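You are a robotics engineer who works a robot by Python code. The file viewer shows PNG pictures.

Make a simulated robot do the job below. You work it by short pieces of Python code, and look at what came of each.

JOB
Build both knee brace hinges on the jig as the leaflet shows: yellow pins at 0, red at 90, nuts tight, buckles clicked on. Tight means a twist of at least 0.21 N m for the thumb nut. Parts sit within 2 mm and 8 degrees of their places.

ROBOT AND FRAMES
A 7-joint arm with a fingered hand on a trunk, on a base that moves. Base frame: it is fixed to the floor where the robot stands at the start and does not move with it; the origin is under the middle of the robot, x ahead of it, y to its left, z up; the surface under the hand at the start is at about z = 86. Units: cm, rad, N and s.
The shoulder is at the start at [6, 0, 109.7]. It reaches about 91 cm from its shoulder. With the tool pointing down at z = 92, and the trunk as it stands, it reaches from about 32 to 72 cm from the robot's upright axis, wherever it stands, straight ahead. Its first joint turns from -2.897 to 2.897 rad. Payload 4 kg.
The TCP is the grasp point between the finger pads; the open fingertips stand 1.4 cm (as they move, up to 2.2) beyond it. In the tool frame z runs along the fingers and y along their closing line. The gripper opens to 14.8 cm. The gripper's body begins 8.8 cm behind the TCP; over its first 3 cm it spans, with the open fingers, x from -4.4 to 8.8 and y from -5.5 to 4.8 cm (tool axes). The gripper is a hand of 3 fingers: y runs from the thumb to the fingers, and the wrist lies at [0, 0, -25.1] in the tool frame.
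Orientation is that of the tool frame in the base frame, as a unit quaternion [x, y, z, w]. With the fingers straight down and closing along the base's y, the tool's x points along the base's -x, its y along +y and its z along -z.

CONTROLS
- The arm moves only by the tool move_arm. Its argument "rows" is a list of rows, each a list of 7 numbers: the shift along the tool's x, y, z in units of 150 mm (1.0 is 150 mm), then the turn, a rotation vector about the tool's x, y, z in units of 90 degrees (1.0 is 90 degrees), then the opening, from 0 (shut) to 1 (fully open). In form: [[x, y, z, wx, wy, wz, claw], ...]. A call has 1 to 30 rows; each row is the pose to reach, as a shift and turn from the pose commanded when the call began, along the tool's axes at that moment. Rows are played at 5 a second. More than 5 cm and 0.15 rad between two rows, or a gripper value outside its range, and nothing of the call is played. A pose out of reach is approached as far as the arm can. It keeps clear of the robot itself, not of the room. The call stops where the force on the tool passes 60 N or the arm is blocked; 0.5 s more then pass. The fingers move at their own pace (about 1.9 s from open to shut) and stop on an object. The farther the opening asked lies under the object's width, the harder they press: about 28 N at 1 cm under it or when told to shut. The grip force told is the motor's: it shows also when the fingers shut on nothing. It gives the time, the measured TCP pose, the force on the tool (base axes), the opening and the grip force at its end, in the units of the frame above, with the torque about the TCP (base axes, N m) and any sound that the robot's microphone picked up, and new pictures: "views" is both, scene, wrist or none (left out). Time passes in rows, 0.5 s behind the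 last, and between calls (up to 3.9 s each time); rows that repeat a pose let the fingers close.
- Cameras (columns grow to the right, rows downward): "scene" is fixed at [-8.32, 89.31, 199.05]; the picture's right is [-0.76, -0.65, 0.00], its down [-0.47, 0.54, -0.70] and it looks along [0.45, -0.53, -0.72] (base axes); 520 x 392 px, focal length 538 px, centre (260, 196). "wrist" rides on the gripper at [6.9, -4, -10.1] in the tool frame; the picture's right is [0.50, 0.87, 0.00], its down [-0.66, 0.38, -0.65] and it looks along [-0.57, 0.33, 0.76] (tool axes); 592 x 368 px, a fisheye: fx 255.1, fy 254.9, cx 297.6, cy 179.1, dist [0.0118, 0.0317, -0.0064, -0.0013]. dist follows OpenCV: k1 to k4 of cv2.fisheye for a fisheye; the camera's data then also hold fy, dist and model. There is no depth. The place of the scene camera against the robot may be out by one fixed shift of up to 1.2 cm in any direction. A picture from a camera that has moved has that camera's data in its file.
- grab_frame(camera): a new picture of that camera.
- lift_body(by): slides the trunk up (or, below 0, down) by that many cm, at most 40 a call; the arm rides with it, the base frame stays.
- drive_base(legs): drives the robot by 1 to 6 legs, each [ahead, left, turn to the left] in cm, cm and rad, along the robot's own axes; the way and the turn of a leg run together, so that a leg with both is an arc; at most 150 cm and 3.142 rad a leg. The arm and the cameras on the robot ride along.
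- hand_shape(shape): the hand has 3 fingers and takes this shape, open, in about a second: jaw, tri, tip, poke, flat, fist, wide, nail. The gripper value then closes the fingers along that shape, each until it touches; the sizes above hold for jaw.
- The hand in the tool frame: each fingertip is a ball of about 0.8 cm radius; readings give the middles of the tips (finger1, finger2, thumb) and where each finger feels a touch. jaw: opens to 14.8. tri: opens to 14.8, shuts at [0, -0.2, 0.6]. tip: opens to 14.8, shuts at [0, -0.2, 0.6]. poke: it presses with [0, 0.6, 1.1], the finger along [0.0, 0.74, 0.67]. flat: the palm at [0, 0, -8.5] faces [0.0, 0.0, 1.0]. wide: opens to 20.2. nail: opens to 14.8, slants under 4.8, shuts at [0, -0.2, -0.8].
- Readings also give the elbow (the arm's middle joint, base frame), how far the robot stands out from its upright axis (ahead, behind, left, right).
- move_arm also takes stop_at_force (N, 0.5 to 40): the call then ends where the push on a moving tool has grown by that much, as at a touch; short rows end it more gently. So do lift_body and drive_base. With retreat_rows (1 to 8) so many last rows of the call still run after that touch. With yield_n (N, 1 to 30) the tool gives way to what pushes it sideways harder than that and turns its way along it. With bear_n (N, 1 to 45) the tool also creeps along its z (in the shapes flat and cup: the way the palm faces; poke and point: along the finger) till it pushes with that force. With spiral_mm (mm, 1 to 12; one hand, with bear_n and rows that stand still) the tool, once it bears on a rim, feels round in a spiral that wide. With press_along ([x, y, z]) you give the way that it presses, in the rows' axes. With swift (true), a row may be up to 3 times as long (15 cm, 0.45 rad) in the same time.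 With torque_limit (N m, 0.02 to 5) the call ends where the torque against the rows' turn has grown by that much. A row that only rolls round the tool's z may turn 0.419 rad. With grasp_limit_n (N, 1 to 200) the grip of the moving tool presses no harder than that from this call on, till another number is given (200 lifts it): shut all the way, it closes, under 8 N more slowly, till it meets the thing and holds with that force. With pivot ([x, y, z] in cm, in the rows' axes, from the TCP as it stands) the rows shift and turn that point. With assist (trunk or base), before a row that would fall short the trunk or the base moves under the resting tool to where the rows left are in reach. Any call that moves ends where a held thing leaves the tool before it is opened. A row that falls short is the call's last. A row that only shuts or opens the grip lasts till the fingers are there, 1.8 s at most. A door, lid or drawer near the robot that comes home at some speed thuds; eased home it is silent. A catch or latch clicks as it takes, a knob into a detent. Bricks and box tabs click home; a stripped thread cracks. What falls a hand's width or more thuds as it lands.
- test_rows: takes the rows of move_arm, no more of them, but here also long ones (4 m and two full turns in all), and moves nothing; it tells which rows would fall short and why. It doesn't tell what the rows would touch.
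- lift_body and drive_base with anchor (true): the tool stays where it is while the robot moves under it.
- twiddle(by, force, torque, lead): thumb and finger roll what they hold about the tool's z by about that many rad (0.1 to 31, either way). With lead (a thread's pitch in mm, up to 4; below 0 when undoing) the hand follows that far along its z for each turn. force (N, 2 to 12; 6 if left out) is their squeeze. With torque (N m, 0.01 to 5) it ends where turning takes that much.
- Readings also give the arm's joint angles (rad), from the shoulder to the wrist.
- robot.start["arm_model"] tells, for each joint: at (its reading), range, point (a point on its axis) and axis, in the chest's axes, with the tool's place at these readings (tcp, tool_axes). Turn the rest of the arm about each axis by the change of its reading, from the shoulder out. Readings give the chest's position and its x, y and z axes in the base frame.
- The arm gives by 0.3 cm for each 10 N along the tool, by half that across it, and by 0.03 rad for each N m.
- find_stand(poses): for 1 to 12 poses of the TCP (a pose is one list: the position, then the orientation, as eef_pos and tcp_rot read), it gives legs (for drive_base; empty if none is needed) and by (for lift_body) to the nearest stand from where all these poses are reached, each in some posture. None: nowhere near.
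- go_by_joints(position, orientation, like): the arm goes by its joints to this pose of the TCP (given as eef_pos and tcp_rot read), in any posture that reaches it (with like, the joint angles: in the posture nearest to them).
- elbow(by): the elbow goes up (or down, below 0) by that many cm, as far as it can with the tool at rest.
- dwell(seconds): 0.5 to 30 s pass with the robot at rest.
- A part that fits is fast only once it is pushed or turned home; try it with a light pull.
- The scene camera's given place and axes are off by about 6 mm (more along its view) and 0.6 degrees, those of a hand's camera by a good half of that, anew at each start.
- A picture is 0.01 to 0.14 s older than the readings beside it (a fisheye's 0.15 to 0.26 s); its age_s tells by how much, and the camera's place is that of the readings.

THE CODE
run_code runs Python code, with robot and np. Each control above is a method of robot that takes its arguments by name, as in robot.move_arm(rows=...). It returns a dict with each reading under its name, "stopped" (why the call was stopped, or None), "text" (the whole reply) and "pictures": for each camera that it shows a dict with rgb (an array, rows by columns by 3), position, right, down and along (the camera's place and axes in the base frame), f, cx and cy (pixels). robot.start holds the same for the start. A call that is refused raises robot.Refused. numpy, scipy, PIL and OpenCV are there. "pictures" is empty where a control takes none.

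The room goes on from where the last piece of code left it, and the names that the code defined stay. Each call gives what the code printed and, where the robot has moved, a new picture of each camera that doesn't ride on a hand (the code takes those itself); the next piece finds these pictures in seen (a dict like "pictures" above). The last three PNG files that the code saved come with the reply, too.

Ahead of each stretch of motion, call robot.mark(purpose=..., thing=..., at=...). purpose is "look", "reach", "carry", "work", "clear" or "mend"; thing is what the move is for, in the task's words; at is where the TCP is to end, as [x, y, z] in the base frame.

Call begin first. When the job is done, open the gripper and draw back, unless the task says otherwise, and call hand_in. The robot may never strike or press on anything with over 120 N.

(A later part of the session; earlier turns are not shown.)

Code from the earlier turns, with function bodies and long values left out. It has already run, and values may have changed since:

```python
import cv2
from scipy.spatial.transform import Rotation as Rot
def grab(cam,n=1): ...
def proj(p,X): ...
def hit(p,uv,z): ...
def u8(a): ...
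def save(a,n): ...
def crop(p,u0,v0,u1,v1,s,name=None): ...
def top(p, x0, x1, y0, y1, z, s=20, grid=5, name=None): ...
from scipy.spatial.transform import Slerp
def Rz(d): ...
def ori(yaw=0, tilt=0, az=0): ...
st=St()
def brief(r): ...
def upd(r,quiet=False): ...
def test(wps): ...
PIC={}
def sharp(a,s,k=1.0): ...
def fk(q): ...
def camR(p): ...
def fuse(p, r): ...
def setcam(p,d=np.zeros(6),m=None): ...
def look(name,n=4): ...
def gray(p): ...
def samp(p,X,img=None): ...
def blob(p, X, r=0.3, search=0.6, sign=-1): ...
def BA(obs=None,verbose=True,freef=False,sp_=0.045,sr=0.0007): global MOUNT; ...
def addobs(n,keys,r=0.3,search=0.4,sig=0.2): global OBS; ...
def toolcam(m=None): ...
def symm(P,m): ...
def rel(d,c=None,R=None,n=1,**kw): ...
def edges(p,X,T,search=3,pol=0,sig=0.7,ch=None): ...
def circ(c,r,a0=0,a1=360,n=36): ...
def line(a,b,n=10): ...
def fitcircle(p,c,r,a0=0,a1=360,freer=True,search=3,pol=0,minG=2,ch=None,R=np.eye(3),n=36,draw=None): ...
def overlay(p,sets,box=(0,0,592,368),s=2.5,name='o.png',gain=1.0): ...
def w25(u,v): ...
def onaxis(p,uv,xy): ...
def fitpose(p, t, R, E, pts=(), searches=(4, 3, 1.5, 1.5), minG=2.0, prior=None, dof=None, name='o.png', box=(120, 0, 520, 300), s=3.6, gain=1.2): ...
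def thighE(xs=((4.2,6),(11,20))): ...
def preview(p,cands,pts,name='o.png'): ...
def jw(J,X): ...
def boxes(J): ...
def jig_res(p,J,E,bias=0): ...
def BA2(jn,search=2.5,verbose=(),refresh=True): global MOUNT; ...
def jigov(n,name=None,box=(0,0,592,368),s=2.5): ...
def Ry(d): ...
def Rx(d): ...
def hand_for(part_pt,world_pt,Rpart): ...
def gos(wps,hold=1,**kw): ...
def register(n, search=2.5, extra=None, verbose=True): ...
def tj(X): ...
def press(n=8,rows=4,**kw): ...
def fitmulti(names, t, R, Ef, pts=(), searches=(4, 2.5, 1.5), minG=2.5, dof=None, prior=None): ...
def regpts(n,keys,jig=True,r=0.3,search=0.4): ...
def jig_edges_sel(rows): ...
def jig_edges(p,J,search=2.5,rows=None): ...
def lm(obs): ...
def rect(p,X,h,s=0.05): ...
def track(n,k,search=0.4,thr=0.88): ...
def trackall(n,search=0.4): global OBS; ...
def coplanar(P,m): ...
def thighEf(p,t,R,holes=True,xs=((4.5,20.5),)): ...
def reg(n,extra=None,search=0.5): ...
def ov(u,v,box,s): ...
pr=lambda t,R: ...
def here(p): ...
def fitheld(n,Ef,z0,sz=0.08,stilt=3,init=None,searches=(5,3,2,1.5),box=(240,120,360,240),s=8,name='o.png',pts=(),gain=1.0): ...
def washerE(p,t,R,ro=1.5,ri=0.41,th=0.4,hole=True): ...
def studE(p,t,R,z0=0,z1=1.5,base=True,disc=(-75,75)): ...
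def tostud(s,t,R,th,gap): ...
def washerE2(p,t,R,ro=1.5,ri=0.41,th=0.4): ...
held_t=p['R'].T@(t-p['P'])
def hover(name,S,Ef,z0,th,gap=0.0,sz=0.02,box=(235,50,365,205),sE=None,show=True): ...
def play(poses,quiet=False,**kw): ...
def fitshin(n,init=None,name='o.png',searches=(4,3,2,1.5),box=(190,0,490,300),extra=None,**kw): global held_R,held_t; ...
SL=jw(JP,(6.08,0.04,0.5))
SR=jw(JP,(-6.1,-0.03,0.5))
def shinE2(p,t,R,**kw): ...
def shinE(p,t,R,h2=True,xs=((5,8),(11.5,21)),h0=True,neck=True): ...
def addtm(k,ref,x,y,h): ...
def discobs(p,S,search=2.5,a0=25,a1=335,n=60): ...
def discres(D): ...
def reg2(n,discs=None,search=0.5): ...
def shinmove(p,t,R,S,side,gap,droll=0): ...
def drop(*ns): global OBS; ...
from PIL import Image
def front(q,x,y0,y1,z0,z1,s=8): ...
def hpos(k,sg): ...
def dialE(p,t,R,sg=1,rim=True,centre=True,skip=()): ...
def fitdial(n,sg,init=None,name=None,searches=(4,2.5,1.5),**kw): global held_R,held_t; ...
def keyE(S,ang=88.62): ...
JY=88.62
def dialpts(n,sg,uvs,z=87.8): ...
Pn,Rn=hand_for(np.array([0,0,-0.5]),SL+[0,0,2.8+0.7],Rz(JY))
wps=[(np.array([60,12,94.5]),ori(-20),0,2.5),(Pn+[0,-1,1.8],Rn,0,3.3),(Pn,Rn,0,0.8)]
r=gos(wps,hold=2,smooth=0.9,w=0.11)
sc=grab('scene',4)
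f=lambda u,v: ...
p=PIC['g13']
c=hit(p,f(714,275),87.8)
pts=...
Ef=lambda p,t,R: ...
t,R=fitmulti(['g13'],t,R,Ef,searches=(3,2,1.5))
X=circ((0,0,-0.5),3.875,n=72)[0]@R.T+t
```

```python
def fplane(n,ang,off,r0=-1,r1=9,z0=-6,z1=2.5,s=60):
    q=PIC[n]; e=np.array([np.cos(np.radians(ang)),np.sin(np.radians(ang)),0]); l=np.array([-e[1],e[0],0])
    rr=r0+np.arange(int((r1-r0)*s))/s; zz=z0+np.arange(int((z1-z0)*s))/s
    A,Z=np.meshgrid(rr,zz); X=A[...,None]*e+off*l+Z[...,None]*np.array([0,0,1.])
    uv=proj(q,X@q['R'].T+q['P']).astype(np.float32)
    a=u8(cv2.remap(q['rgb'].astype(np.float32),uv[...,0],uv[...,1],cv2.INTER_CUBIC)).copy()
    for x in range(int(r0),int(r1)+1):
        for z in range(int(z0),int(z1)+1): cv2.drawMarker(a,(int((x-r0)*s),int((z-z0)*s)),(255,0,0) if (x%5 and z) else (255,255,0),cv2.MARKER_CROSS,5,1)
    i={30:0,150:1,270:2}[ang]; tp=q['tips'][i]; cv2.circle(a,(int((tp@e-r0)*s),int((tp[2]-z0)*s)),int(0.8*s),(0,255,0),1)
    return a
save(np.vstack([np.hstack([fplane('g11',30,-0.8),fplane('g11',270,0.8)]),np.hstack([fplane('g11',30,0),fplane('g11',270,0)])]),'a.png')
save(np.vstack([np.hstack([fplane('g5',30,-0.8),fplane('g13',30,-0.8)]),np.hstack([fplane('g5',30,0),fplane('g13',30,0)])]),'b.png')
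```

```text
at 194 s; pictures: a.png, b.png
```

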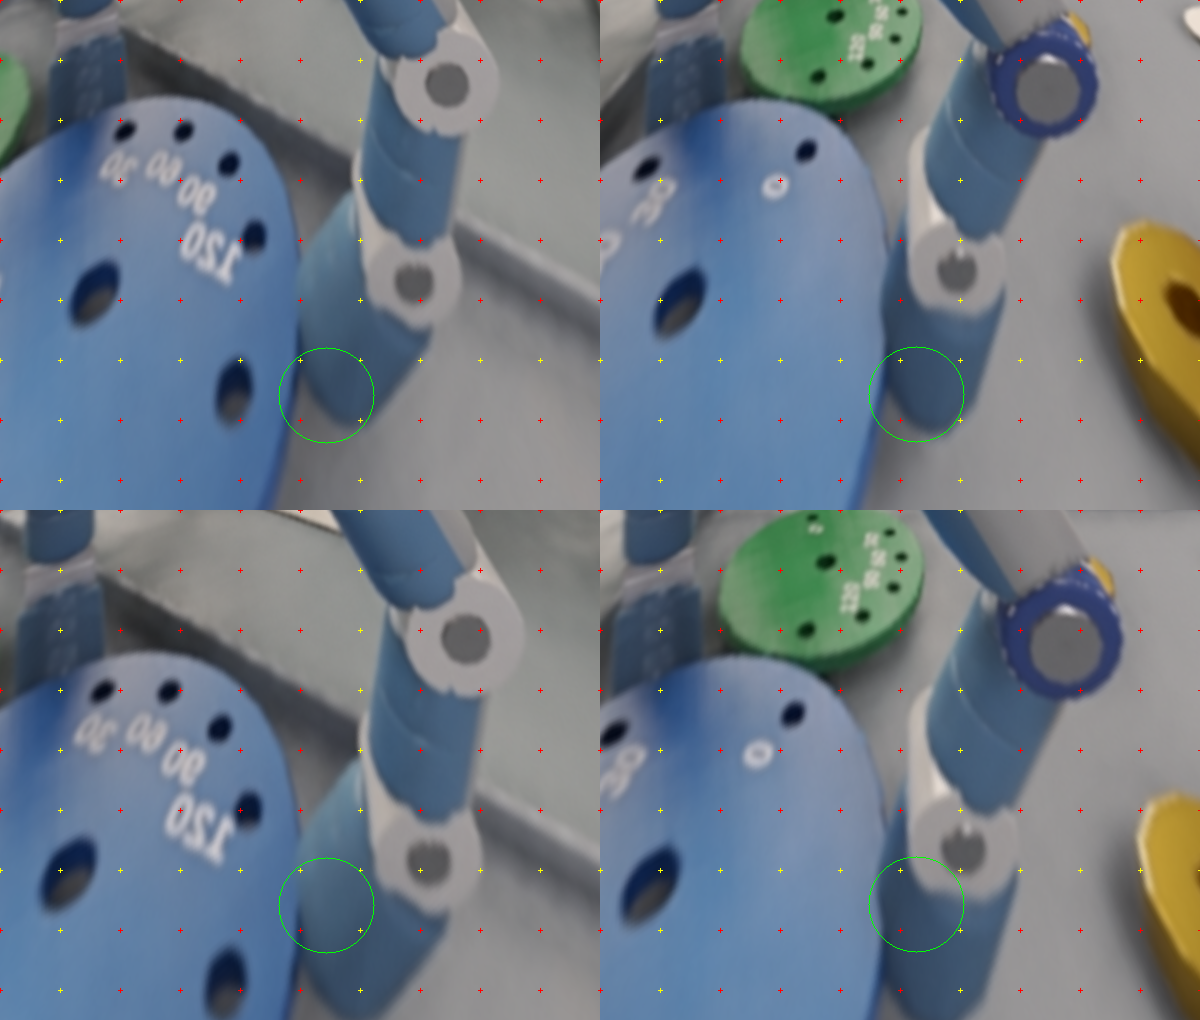

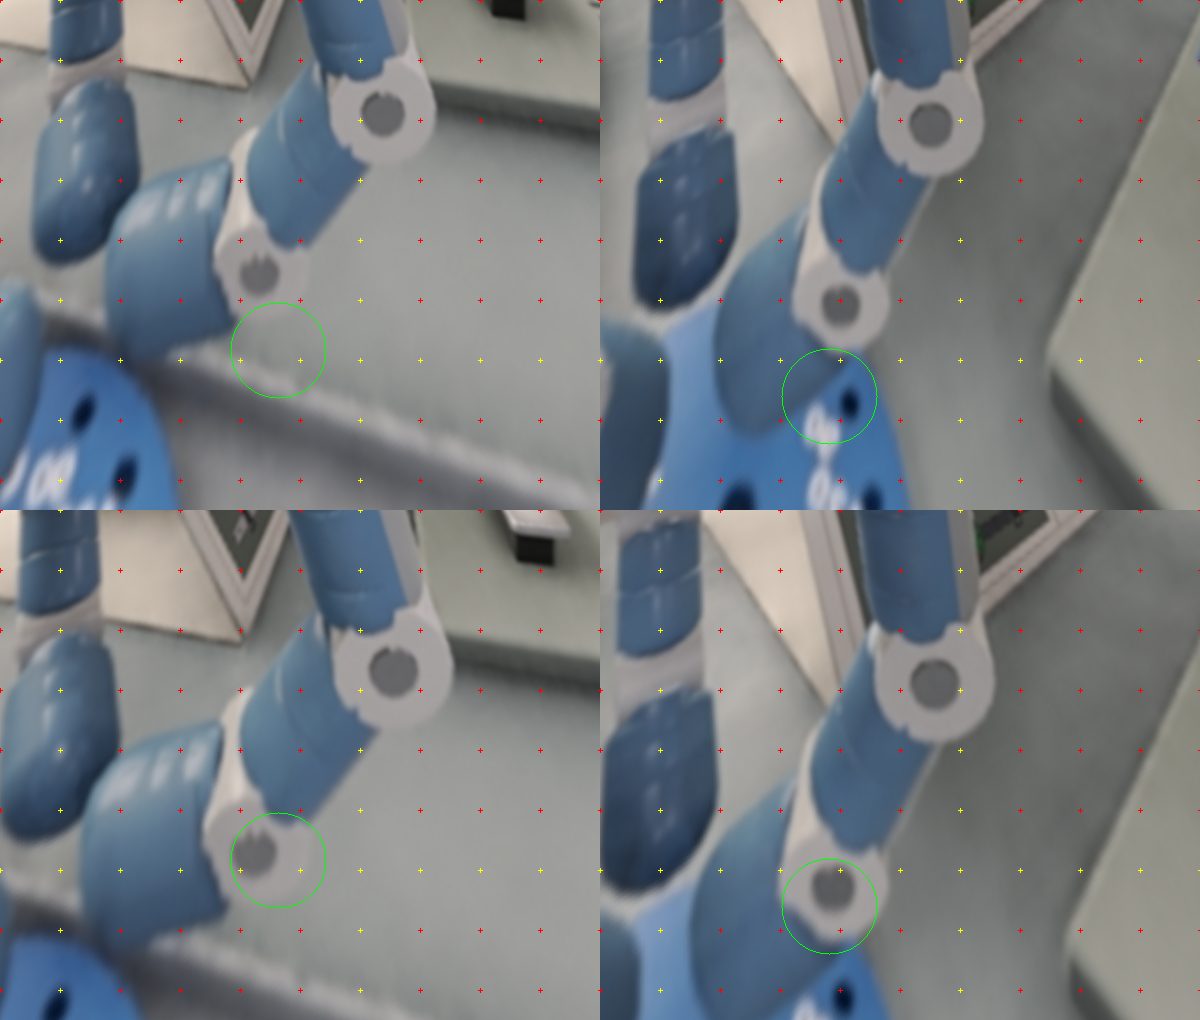

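```python
def align(Rh,n):  # turn hand so that its -z lies along n
    a=-Rh[:,2]; v=np.cross(a,n); s=np.linalg.norm(v)
    return Rot.from_rotvec(v/max(s,1e-9)*np.arctan2(s,a@n)).as_matrix()@Rh
n_=R[:,2].copy(); Rg=align(ori(0),n_); up=-Rg[:,1]
G=t-0.25*n_+0.9*up+0.70*n_; print(G,up)
robot.mark(purpose='mend',thing='blue dial',at=list(G))
wps=[(G+n_*4.2+[-0.3,-0.3,0],Rg,0.625),(G+n_*2.0,Rg,0.625,1.0)]
test(wps)
r=gos(wps,hold=2,stop_at_force=4)
p=look('g14'); t,R=fitdial('g14',1,init=(t,R),name='a.png',searches=(5,3,2,1.5))
```

```text
[61.416 12.27  88.583] [ 0.001 -0.956  0.295]
10 every row is in reach
fingertips at the last pose, as now bent (base frame): [[60.5, 13.2, 89.9], [62.2, 13.2, 89.8], [61.4, 11.6, 90.3]]
clock: 197.2 | eef_pos: [61.33, 12.9, 90.45] | tcp_rot: [0.0, 0.988, -0.152, -0.003] | wrist_force: [-0.3, -0.3, 0.8] | mean force: [-0.14, -0.21, -0.33] | wrist_torque: [-0.03, 0.02, 0.01] | grip_width: 9.24 | gripper_force: 0.1 | fingertips: [[4.73, 2.71, 0.63], [-4.71, 2.66, 0.63], [-0.03, -5.41, 0.62]] | joint angles: [-0.337, 0.805, 0.021, 1.396, -0.339, 1.079, -1.035] | joints allow a turn about the tool's z of: [4.887, -2.269] | robot x, y, heading: [3.68, 1.33, 0.002]
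fit t [61.414 13.135 87.613] ypr [156.008   6.477  16.463] med 0.63
in tool [-0.143  1.029  2.599] axis [-0.011  0.003 -1.   ] key ang 24.8
at 197 s; pictures: scene, a.png
```

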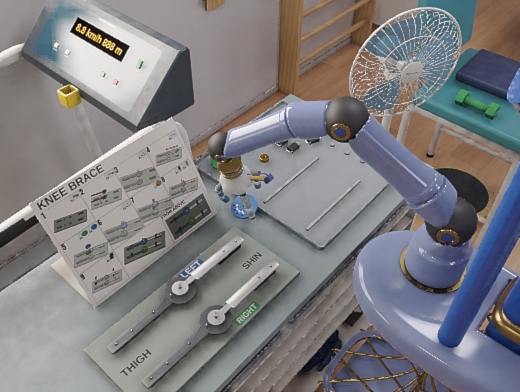

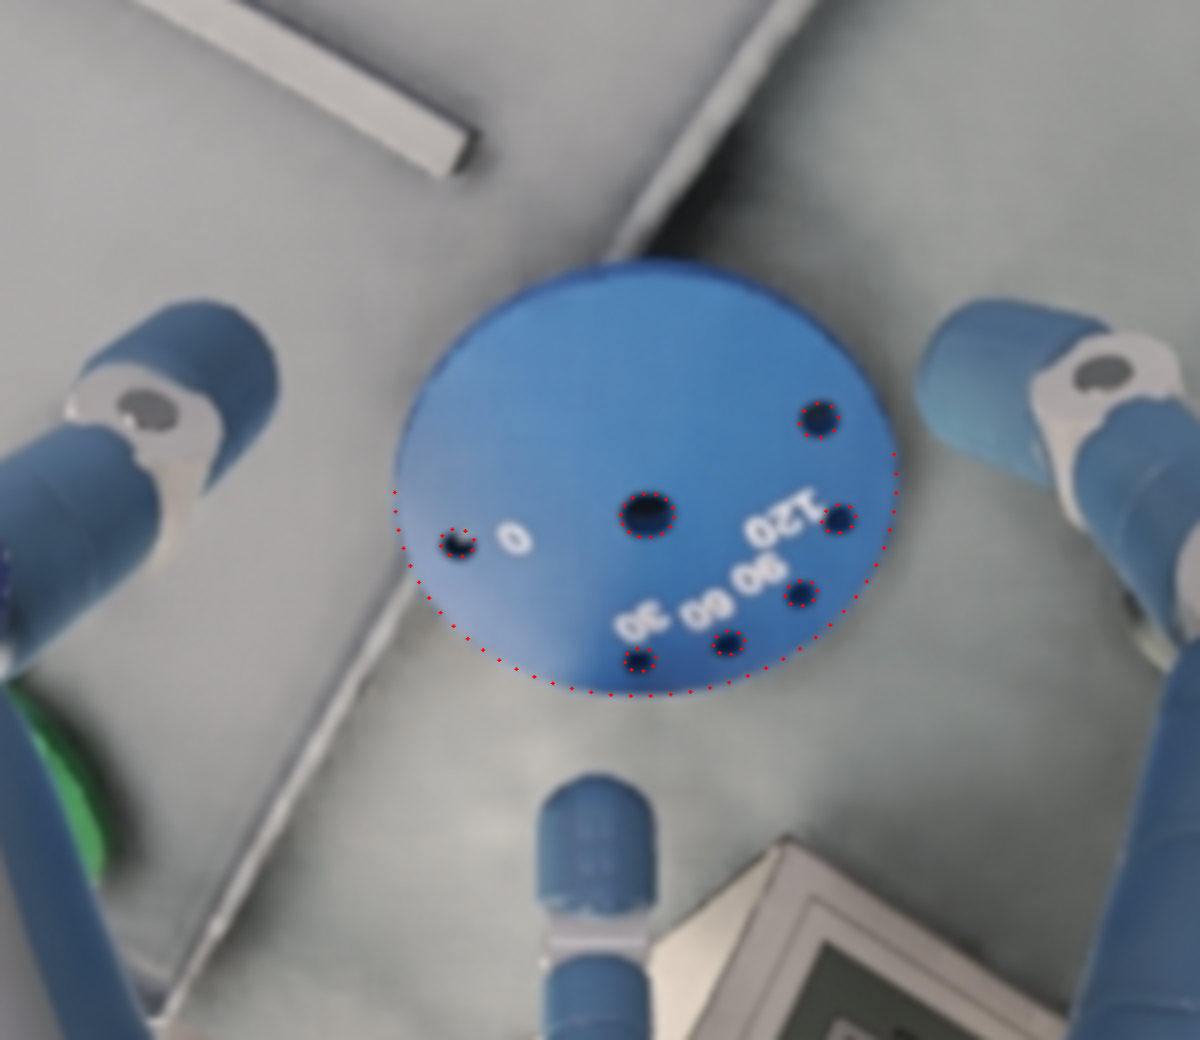

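```python
d=p['R']@(held_t-np.array([0,0.9,0.45])); q0=st.p.copy()
r=play([(q0+d*f,st.R,0.625) for f in (0.15,0.4,0.65,0.85,0.95,1,1)],stop_at_force=2)
p=look('g15'); t,R=fitdial('g15',1,init=(t,R),name='a.png',searches=(5,3,2,1.5))
```

```text
clock: 198.8 | eef_pos: [61.55, 12.42, 88.46] | tcp_rot: [0.0, 0.988, -0.152, -0.003] | wrist_force: [-1.2, 0.6, -0.4] | wrist_torque: [0.05, -0.02, -0.03] | grip_width: 9.24 | gripper_force: 0.1 | fingertips: [[4.73, 2.71, 0.63], [-4.71, 2.66, 0.63], [-0.03, -5.41, 0.62]] | touch: [-, [-4.6, 3.23, 1.44], -] | joint angles: [-0.33, 0.838, 0.017, 1.403, -0.346, 1.035, -1.028] | joints allow a turn about the tool's z of: [4.887, -2.269] | robot x, y, heading: [3.68, 1.33, 0.002]
fit t [61.468 13.067 87.652] ypr [155.85    7.084  15.946] med 0.49
in tool [0.066 0.824 0.52 ] axis [-0. -0. -1.] key ang 25.08
at 199 s; pictures: scene, a.png
```

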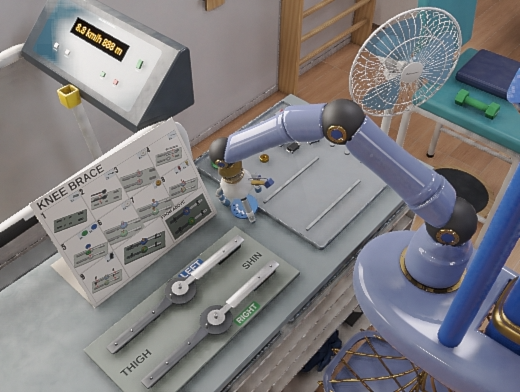

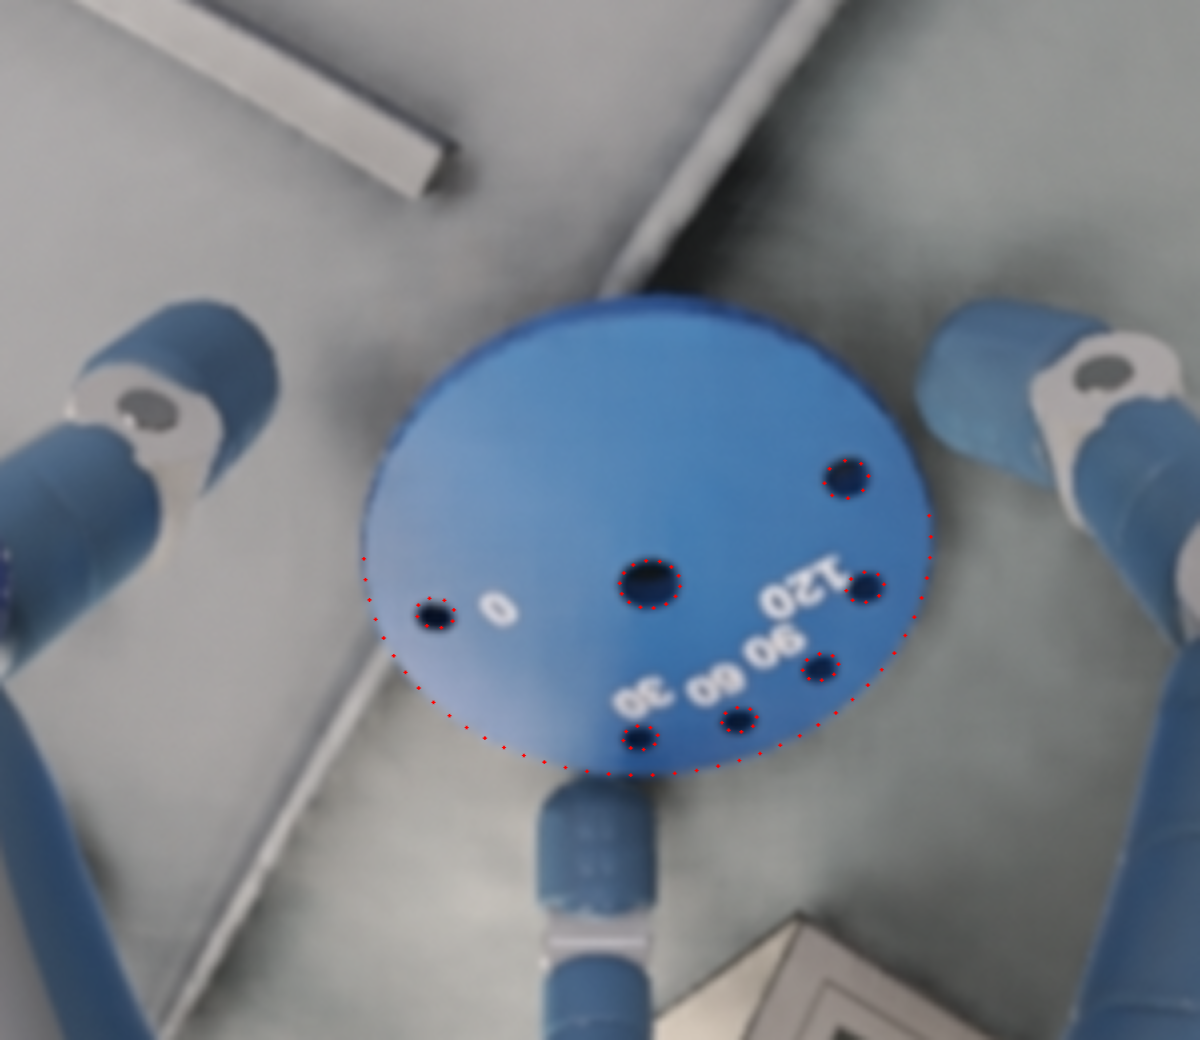

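```python
q0=st.p.copy(); ax=st.R[:,2]
r=play([(q0+ax*z,st.R,0) for z in (0.0,0.05,0.1,0.1,0.1,0.1,0.1,0.1)],grasp_limit_n=6)
p=look('g16'); t,R=fitdial('g16',1,init=(t,R),name='a.png',searches=(5,3,2,1.5))
```

```text
clock: 202.0 | eef_pos: [61.61, 12.35, 88.39] | tcp_rot: [0.0, 0.988, -0.152, -0.003] | wrist_force: [-0.1, 0.9, 0.6] | mean force: [-0.4, 0.29, 0.31] | wrist_torque: [-0.02, -0.02, 0.01] | grip_width: 6.88 | gripper_force: 5.7 | fingertips: [[4.07, 2.35, 0.58], [-4.24, 2.38, 0.64], [0.07, -3.55, 0.62]] | touch: [[3.65, 2.21, 0.57], [-3.57, 2.17, 0.68], [0.04, -3.04, 0.59]] | joint angles: [-0.328, 0.84, 0.017, 1.4, -0.346, 1.037, -1.03] | joints allow a turn about the tool's z of: [4.887, -2.269] | robot x, y, heading: [3.68, 1.33, 0.002]
fit t [61.628 13.13  87.656] ypr [155.417   6.966  16.079] med 0.5
in tool [-0.008  0.913  0.422] axis [-0.005  0.001 -1.   ] key ang 25.48
at 202 s; pictures: scene, a.png
```

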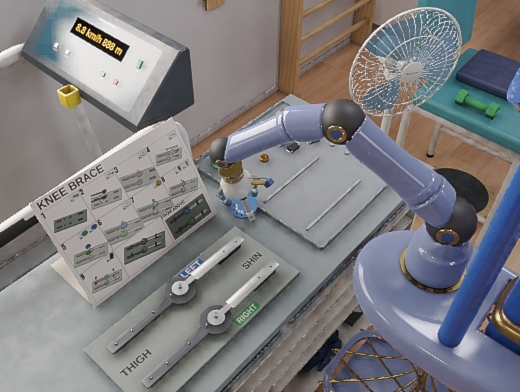

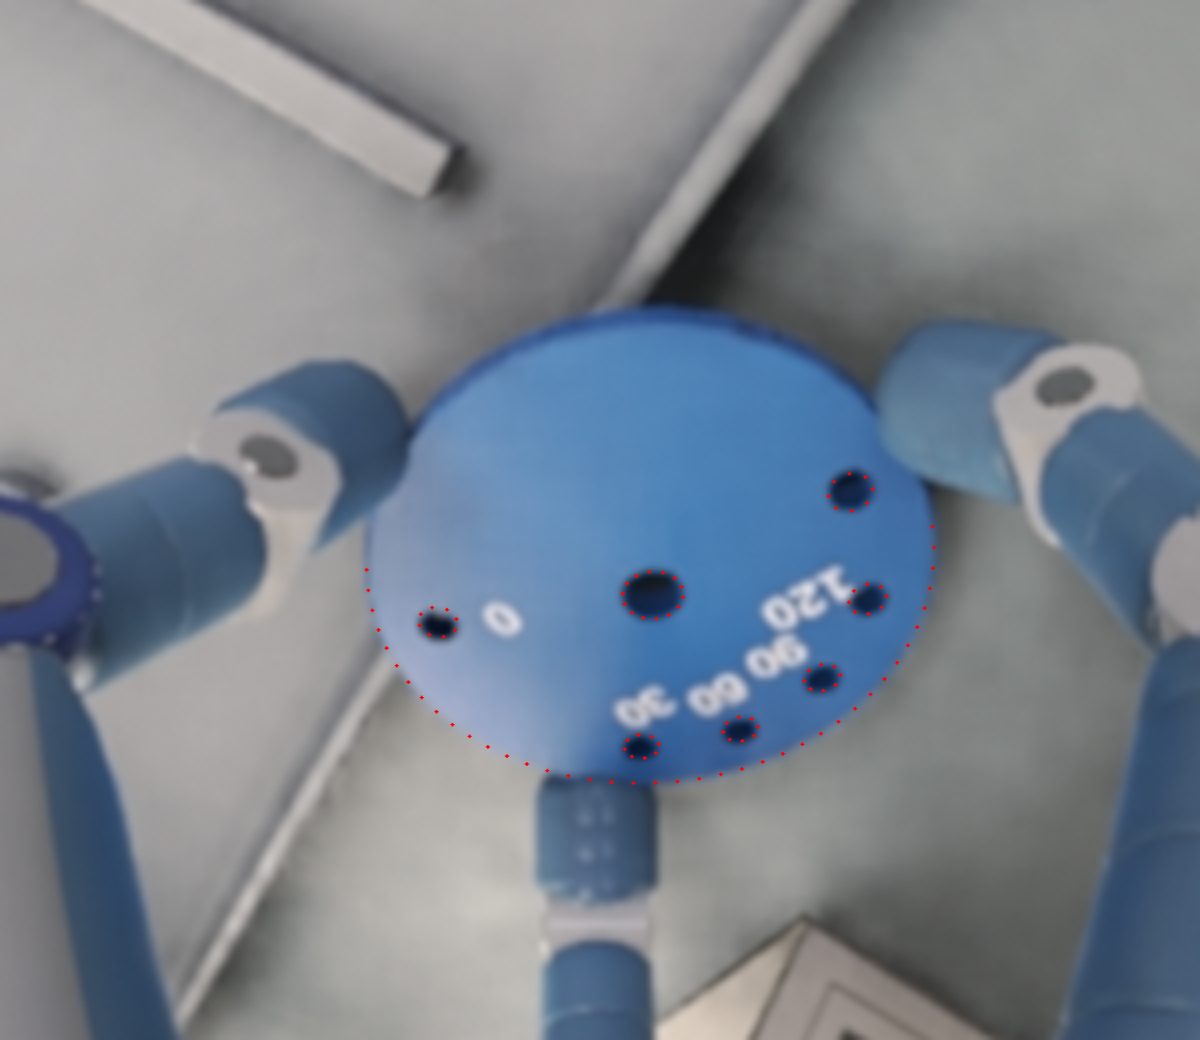

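```python
q0=st.p.copy()
r=play([(q0+[0,0,z],st.R,0) for z in (0.2,0.5,0.6,0.6)])
p=look('g17'); t,R=fitdial('g17',1)
r=upd(robot.dwell(seconds=2.5))
p=look('g18'); t,R=fitdial('g18',1,name='a.png')
```

```text
clock: 202.9 | eef_pos: [61.64, 12.29, 88.96] | tcp_rot: [0.0, 0.988, -0.152, -0.003] | wrist_force: [-0.8, 0.1, -0.1] | wrist_torque: [0.02, 0.0, 0.02] | grip_width: 6.89 | gripper_force: 6.0 | fingertips: [[4.07, 2.35, 0.58], [-4.24, 2.38, 0.64], [0.07, -3.55, 0.62]] | touch: [[3.64, 2.21, 0.54], [-3.58, 2.25, 0.56], [-0.09, -2.95, 0.56]] | joint angles: [-0.328, 0.831, 0.017, 1.401, -0.344, 1.045, -1.033] | joints allow a turn about the tool's z of: [4.887, -2.269] | robot x, y, heading: [3.68, 1.33, 0.002]
fit t [61.572 13.09  88.22 ] ypr [155.442   6.854  16.366] med 0.54
in tool [0.006 0.9   0.402] axis [-0.008  0.004 -1.   ] key ang 25.38
clock: 205.4 | eef_pos: [61.64, 12.27, 88.96] | tcp_rot: [0.0, 0.988, -0.152, -0.003] | wrist_force: [-0.7, -0.3, 0.3] | mean force: [-0.2, 0.09, -0.37] | wrist_torque: [0.0, -0.02, -0.01] | grip_width: 6.86 | gripper_force: 6.3 | fingertips: [[4.13, 2.55, 0.6], [-4.17, 2.56, 0.58], [-0.06, -3.63, 0.56]] | touch: [[3.55, 2.25, 0.56], [-3.57, 2.35, 0.55], [0.04, -3.01, 0.55]] | joint angles: [-0.328, 0.831, 0.017, 1.401, -0.344, 1.045, -1.033] | robot x, y, heading: [3.68, 1.33, 0.002]
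fit t [61.607 13.123 88.17 ] ypr [155.193   7.168  16.214] med 0.63
in tool [-0.029  0.962  0.435] axis [-0.003  0.004 -1.   ] key ang 25.7
at 205 s; pictures: scene, a.png
```

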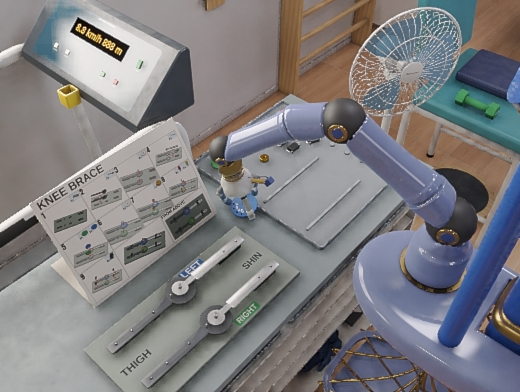

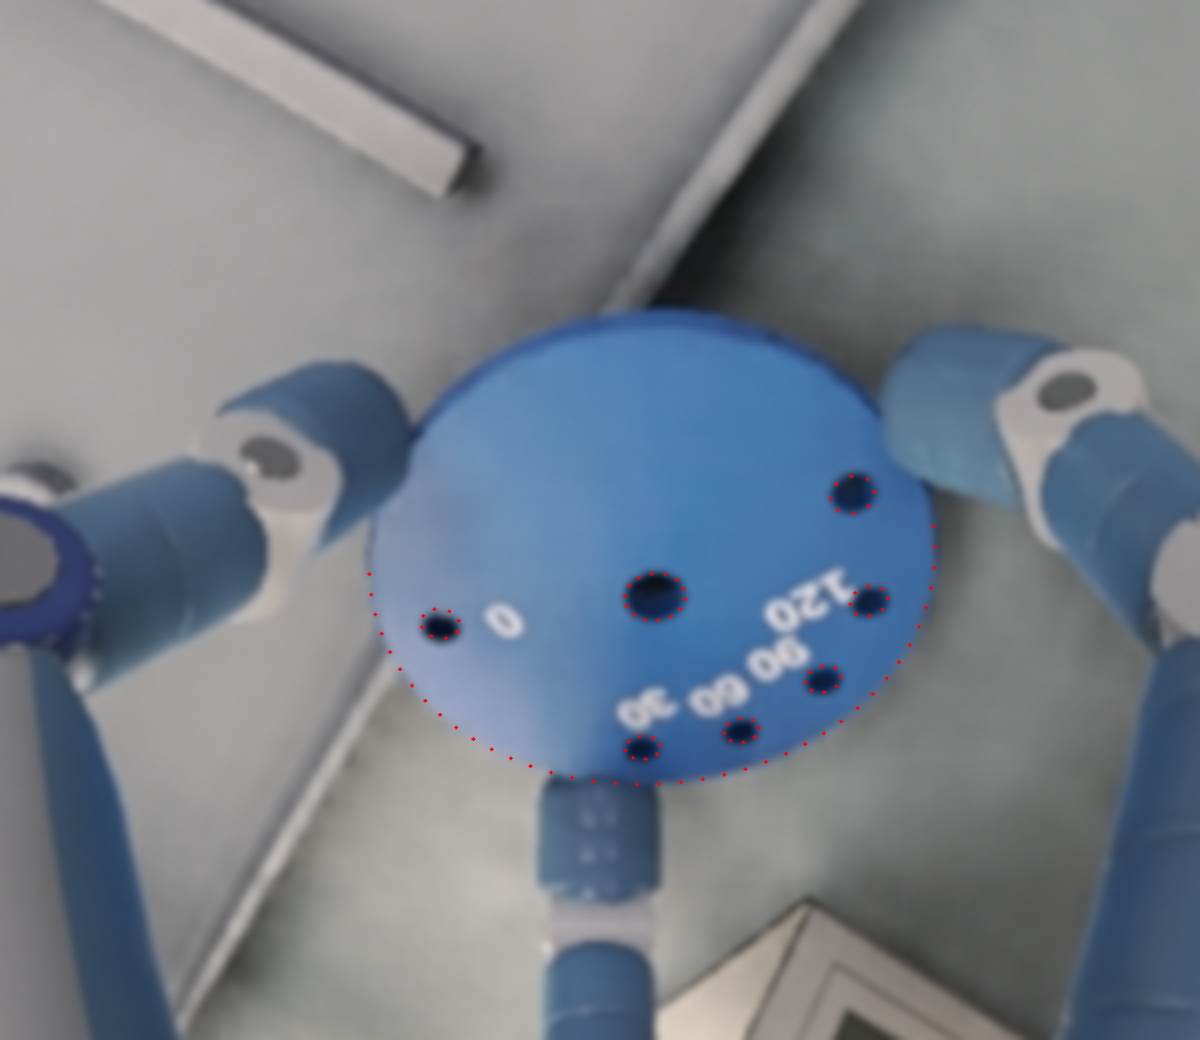

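```python
Pn,Rn=hand_for(np.array([0,0,-0.5]),SL+[0,0,2.8+0.7],Rz(JY))
P1,_=hand_for(np.array([0,0,-0.5]),np.array([58.5,12.8,89.6]),Rz(JY)); print(Pn,P1)
robot.mark(purpose='carry',thing='blue dial',at=list(Pn))
Rm=Slerp([0,1],Rot.from_matrix([st.R,Rn]))(0.3).as_matrix()
r=gos([(st.p+[-0.7,0,1.1],Rm,0),(P1,Rn,0)],hold=1,smooth=0.8,w=0.125)
if not r['stopped']:
    p=look('g19'); t,R=fitdial('g19',1,name='a.png')
```

```text
[52.68  44.861 93.852] [57.609 12.431 90.531]
clock: 208.2 | eef_pos: [57.53, 12.46, 90.62] | tcp_rot: [0.543, 0.84, 0.0, 0.004] | wrist_force: [-0.4, -0.2, -0.4] | wrist_torque: [0.0, 0.0, 0.02] | grip_width: 6.86 | gripper_force: 5.9 | fingertips: [[4.15, 2.48, 0.64], [-4.09, 2.54, 0.57], [0.06, -3.59, 0.59]] | touch: [[3.58, 2.31, 0.63], [-3.59, 2.36, 0.61], [-0.02, -3.0, 0.61]] | joint angles: [-0.295, 0.63, -0.089, 1.688, 0.065, 0.822, -0.243] | joints allow a turn about the tool's z of: [4.014, -3.491] | robot x, y, heading: [3.68, 1.33, 0.002]
fit t [58.378 12.899 90.163] ypr [88.947 -0.24  -0.038] med 0.63
in tool [0.027 0.929 0.385] axis [-0.01   0.001 -1.   ] key ang 25.27
at 208 s; pictures: scene, a.png
```

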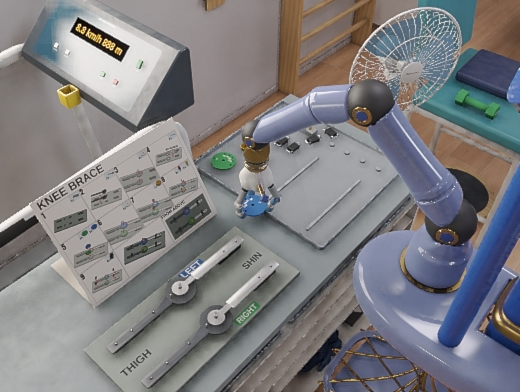

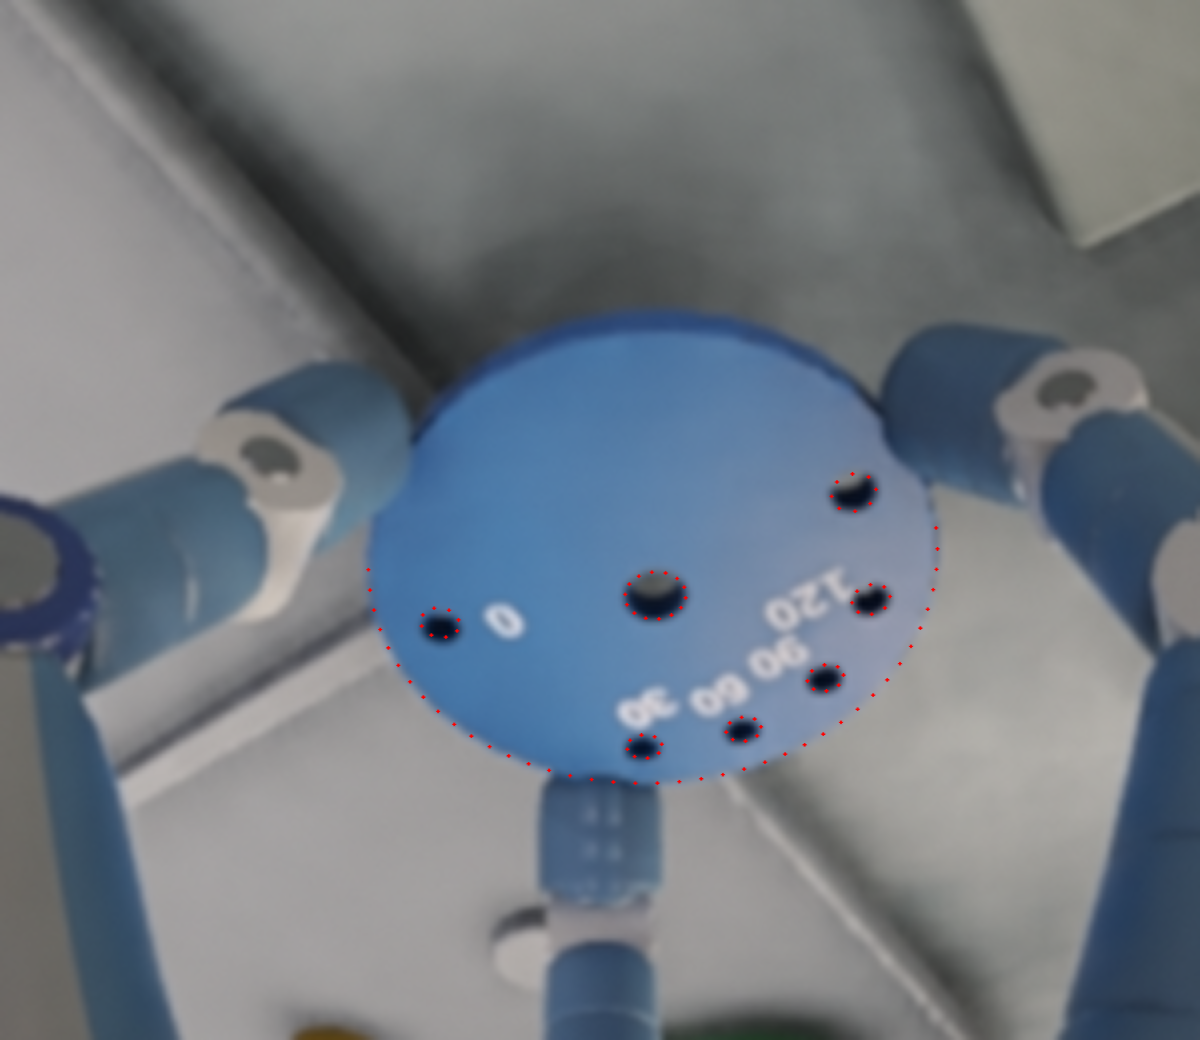

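```python
Pn,Rn=hand_for(np.array([0,0,-0.5]),SL+[0,0,2.8+0.6],Rz(JY))
r=gos([(np.array([54,20,93.6]),Rn,0,2),(Pn+[0,-4,0.9],Rn,0,2.5),(Pn,Rn,0,1.0)],hold=2,smooth=0.9)
if not r['stopped']:
    p=look('g20'); D=reg2('g20'); t,R=fitdial('g20',1)
    overlay(p,[np.vstack([e[0]@R.T+t for e in dialE(p,t,R,1)]),np.vstack([circ(SL,3.9)[0],circ(SR,3.9)[0],keyE(SR)])],(0,0,592,368),2.3,'a.png')
    print(tj(t+R@[0,0,-0.5]),tj(SL))
```

```text
clock: 212.7 | eef_pos: [52.76, 44.85, 93.65] | tcp_rot: [0.546, 0.838, -0.005, 0.004] | wrist_force: [-1.1, -0.4, 0.5] | mean force: [-0.21, -0.06, -0.09] | wrist_torque: [-0.01, -0.02, -0.03] | grip_width: 6.85 | gripper_force: 6.6 | fingertips: [[4.1, 2.49, 0.62], [-4.13, 2.48, 0.66], [-0.01, -3.53, 0.57]] | touch: [[3.62, 2.39, 0.53], [-3.59, 2.28, 0.63], [-0.03, -2.88, 0.67]] | joint angles: [-0.81, 0.958, -0.037, 0.956, 0.023, 1.234, 0.367] | joints allow a turn about the tool's z of: [2.967, -3.665] | robot x, y, heading: [3.68, 1.33, 0.002]
reg g20 0 [-0.027  0.098  0.06 ] [-0.102 -0.22   0.977] sd [0.015 0.03  0.027] med 0.71 cmd-act [ 0.019 -0.157  0.041]
{'jN': 0.26, 'jRT': 1.21, 'jl4': 1.03, 'jr3': 1.29, 'jr4': 1.02, 'js0': 0.13}
disc pts [12, 12] 0.7945754231333599
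fit t [53.591 45.391 93.242] ypr [88.771  0.43  -0.212] med 0.55
in tool [0.016 0.969 0.418] axis [-0.003 -0.004 -1.   ] key ang 25.08
[6.098 0.198 3.821] [6.08 0.04 0.5 ]
at 213 s; pictures: scene, a.png
```

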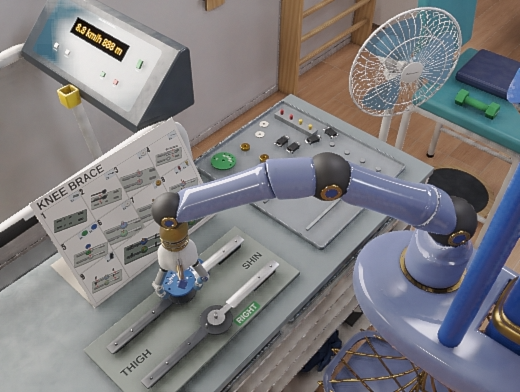

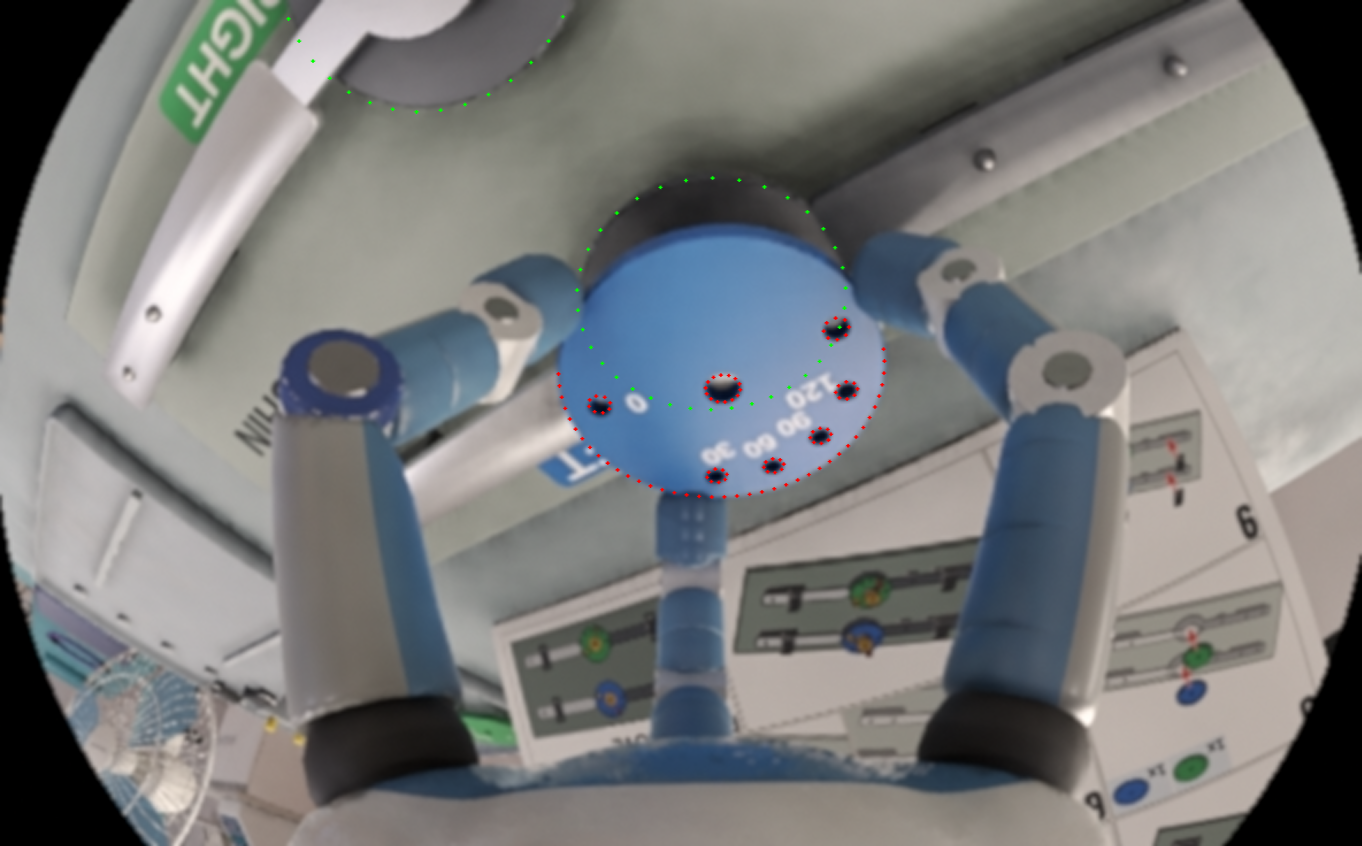

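```python
def dialerr(t,R,S):
    e=S-(t+R@[0,0,-0.5]); a=JY-np.degrees(np.arctan2(R[1,0],R[0,0])); print('err',e,'yaw',round(a,2),'gap over stud top',round(-e[2]-2.8,2)); return e,a
e,a=dialerr(t,R,SL)
d=np.array([e[0]*0.6,e[1]*0.6,-0.35])
q0=st.p.copy(); r=play([(q0+d*f,st.R,0) for f in (0.6,1,1)],stop_at_force=2)
p=look('g21'); D=reg2('g21'); t,R=fitdial('g21',1); e,a=dialerr(t,R,SL)
overlay(p,[np.vstack([e[0]@R.T+t for e in dialE(p,t,R,1)]),np.vstack([circ(SL,3.9)[0],circ(SR,3.9)[0]])],(220,60,420,230),6,'a.png')
```

```text
err [-0.022 -0.157 -3.321] yaw -0.15 gap over stud top 0.52
clock: 213.5 | eef_pos: [52.7, 44.78, 93.3] | tcp_rot: [0.546, 0.838, -0.004, 0.003] | wrist_force: [0.8, 0.0, 0.3] | wrist_torque: [0.03, -0.02, -0.01] | grip_width: 6.85 | gripper_force: 5.8 | fingertips: [[4.1, 2.49, 0.62], [-4.13, 2.48, 0.66], [-0.01, -3.53, 0.57]] | touch: [[3.57, 2.29, 0.57], [-3.65, 2.23, 0.61], [-0.05, -2.92, 0.58]] | joint angles: [-0.812, 0.956, -0.037, 0.972, 0.023, 1.22, 0.367] | joints allow a turn about the tool's z of: [2.967, -3.665] | robot x, y, heading: [3.68, 1.33, 0.002]
reg g21 0 [0.004 0.079 0.042] [-0.326 -0.627  0.537] sd [0.014 0.027 0.026] med 0.54 cmd-act [ 0.099 -0.197  0.066]
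{'jN': 0.26, 'jRT': 1.46, 'jl3': 0.95, 'jl4': 1.05, 'jr3': 1.5, 'jr4': 1.24, 'js0': 0.14}
disc pts [9, 12] 0.6946706715803855
fit t [53.498 45.338 92.89 ] ypr [88.865  0.302 -0.037] med 0.68
in tool [0.017 0.969 0.396] axis [-0.006 -0.001 -1.   ] key ang 24.98
err [ 0.072 -0.106 -2.969] yaw -0.24 gap over stud top 0.17
at 214 s; pictures: scene, a.png
```

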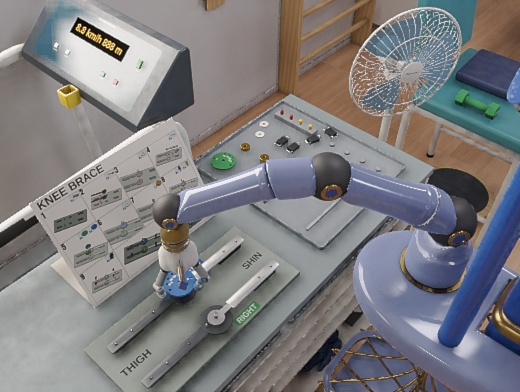

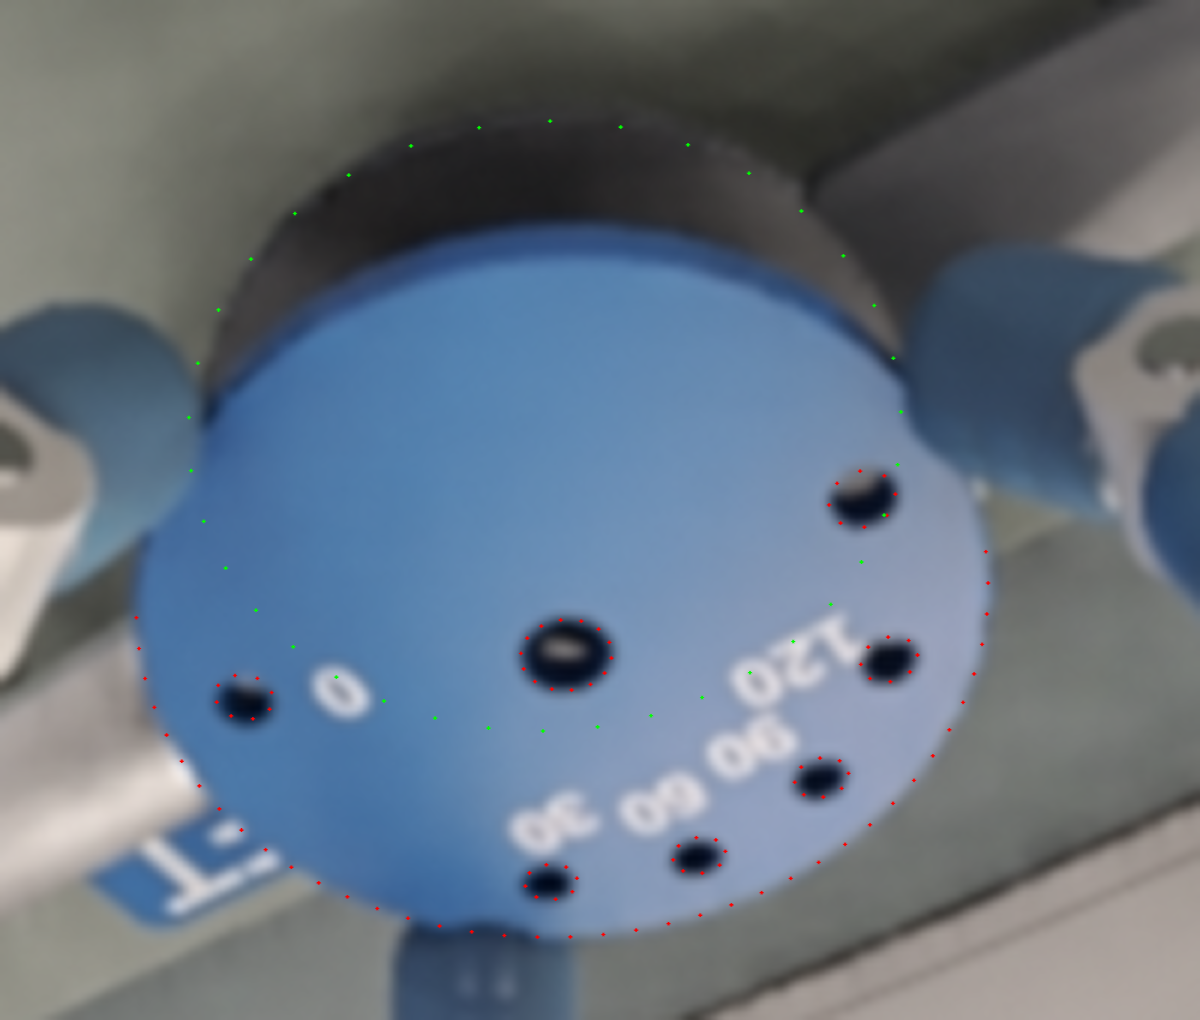

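```python
q0=st.p+np.array([e[0]*0.8,e[1]*0.8,0]); Rn=Rz(-0.1)@st.R
r=play([(q0+[0,0,-z],Rn,0) for z in (0,0.08,0.2,0.35,0.55,0.8,1.05,1.25,1.25)],stop_at_force=2)
p=look('g22'); D=reg2('g22'); t,R=fitdial('g22',1,centre=False); e,a=dialerr(t,R,SL)
overlay(p,[np.vstack([e[0]@R.T+t for e in dialE(p,t,R,1)]),np.vstack([circ(SL,3.9)[0],circ(SR,3.9)[0],circ(SL+[0,0,2.8],0.3,n=10)[0]])],(220,60,420,230),6,'a.png')
```

```text
clock: 214.8 | eef_pos: [52.55, 44.67, 93.18] | tcp_rot: [0.546, 0.838, -0.004, 0.003] | wrist_force: [-0.4, -0.1, 1.0] | wrist_torque: [0.02, -0.01, 0.03] | grip_width: 6.75 | gripper_force: 5.9 | fingertips: [[4.22, 2.52, 0.64], [-4.11, 2.5, 0.59], [0.01, -3.52, 0.66]] | touch: [[3.65, 2.38, 0.58], [-3.58, 2.28, 0.62], [-0.06, -2.94, 0.69]] | joint angles: [-0.81, 0.953, -0.037, 0.977, 0.023, 1.216, 0.365] | joints allow a turn about the tool's z of: [2.967, -3.665] | robot x, y, heading: [3.68, 1.33, 0.002] | stopped in row 4: the force on the tool changed by as much as was asked; the commanded pose now lies on the row's line, as far along as the tool got
reg g22 0 [-0.017  0.071  0.143] [-0.494 -0.356  0.857] sd [0.014 0.029 0.028] med 0.62 cmd-act [ 0.161 -0.186 -0.126]
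{'jN': 0.15, 'jRT': 1.49, 'jl3': 1.02, 'jl4': 1.23, 'jr3': 1.57, 'jr4': 1.26, 'js0': 0.05}
disc pts [11, 10] 0.9312534802978716
fit t [53.494 45.244 92.896] ypr [89.03  -0.455 -0.467] med 0.82
in tool [0.018 0.97  0.407] axis [-0.015 -0.014 -1.   ] key ang 24.85
err [ 0.072 -0.018 -2.975] yaw -0.41 gap over stud top 0.18
at 215 s; pictures: scene, a.png
```

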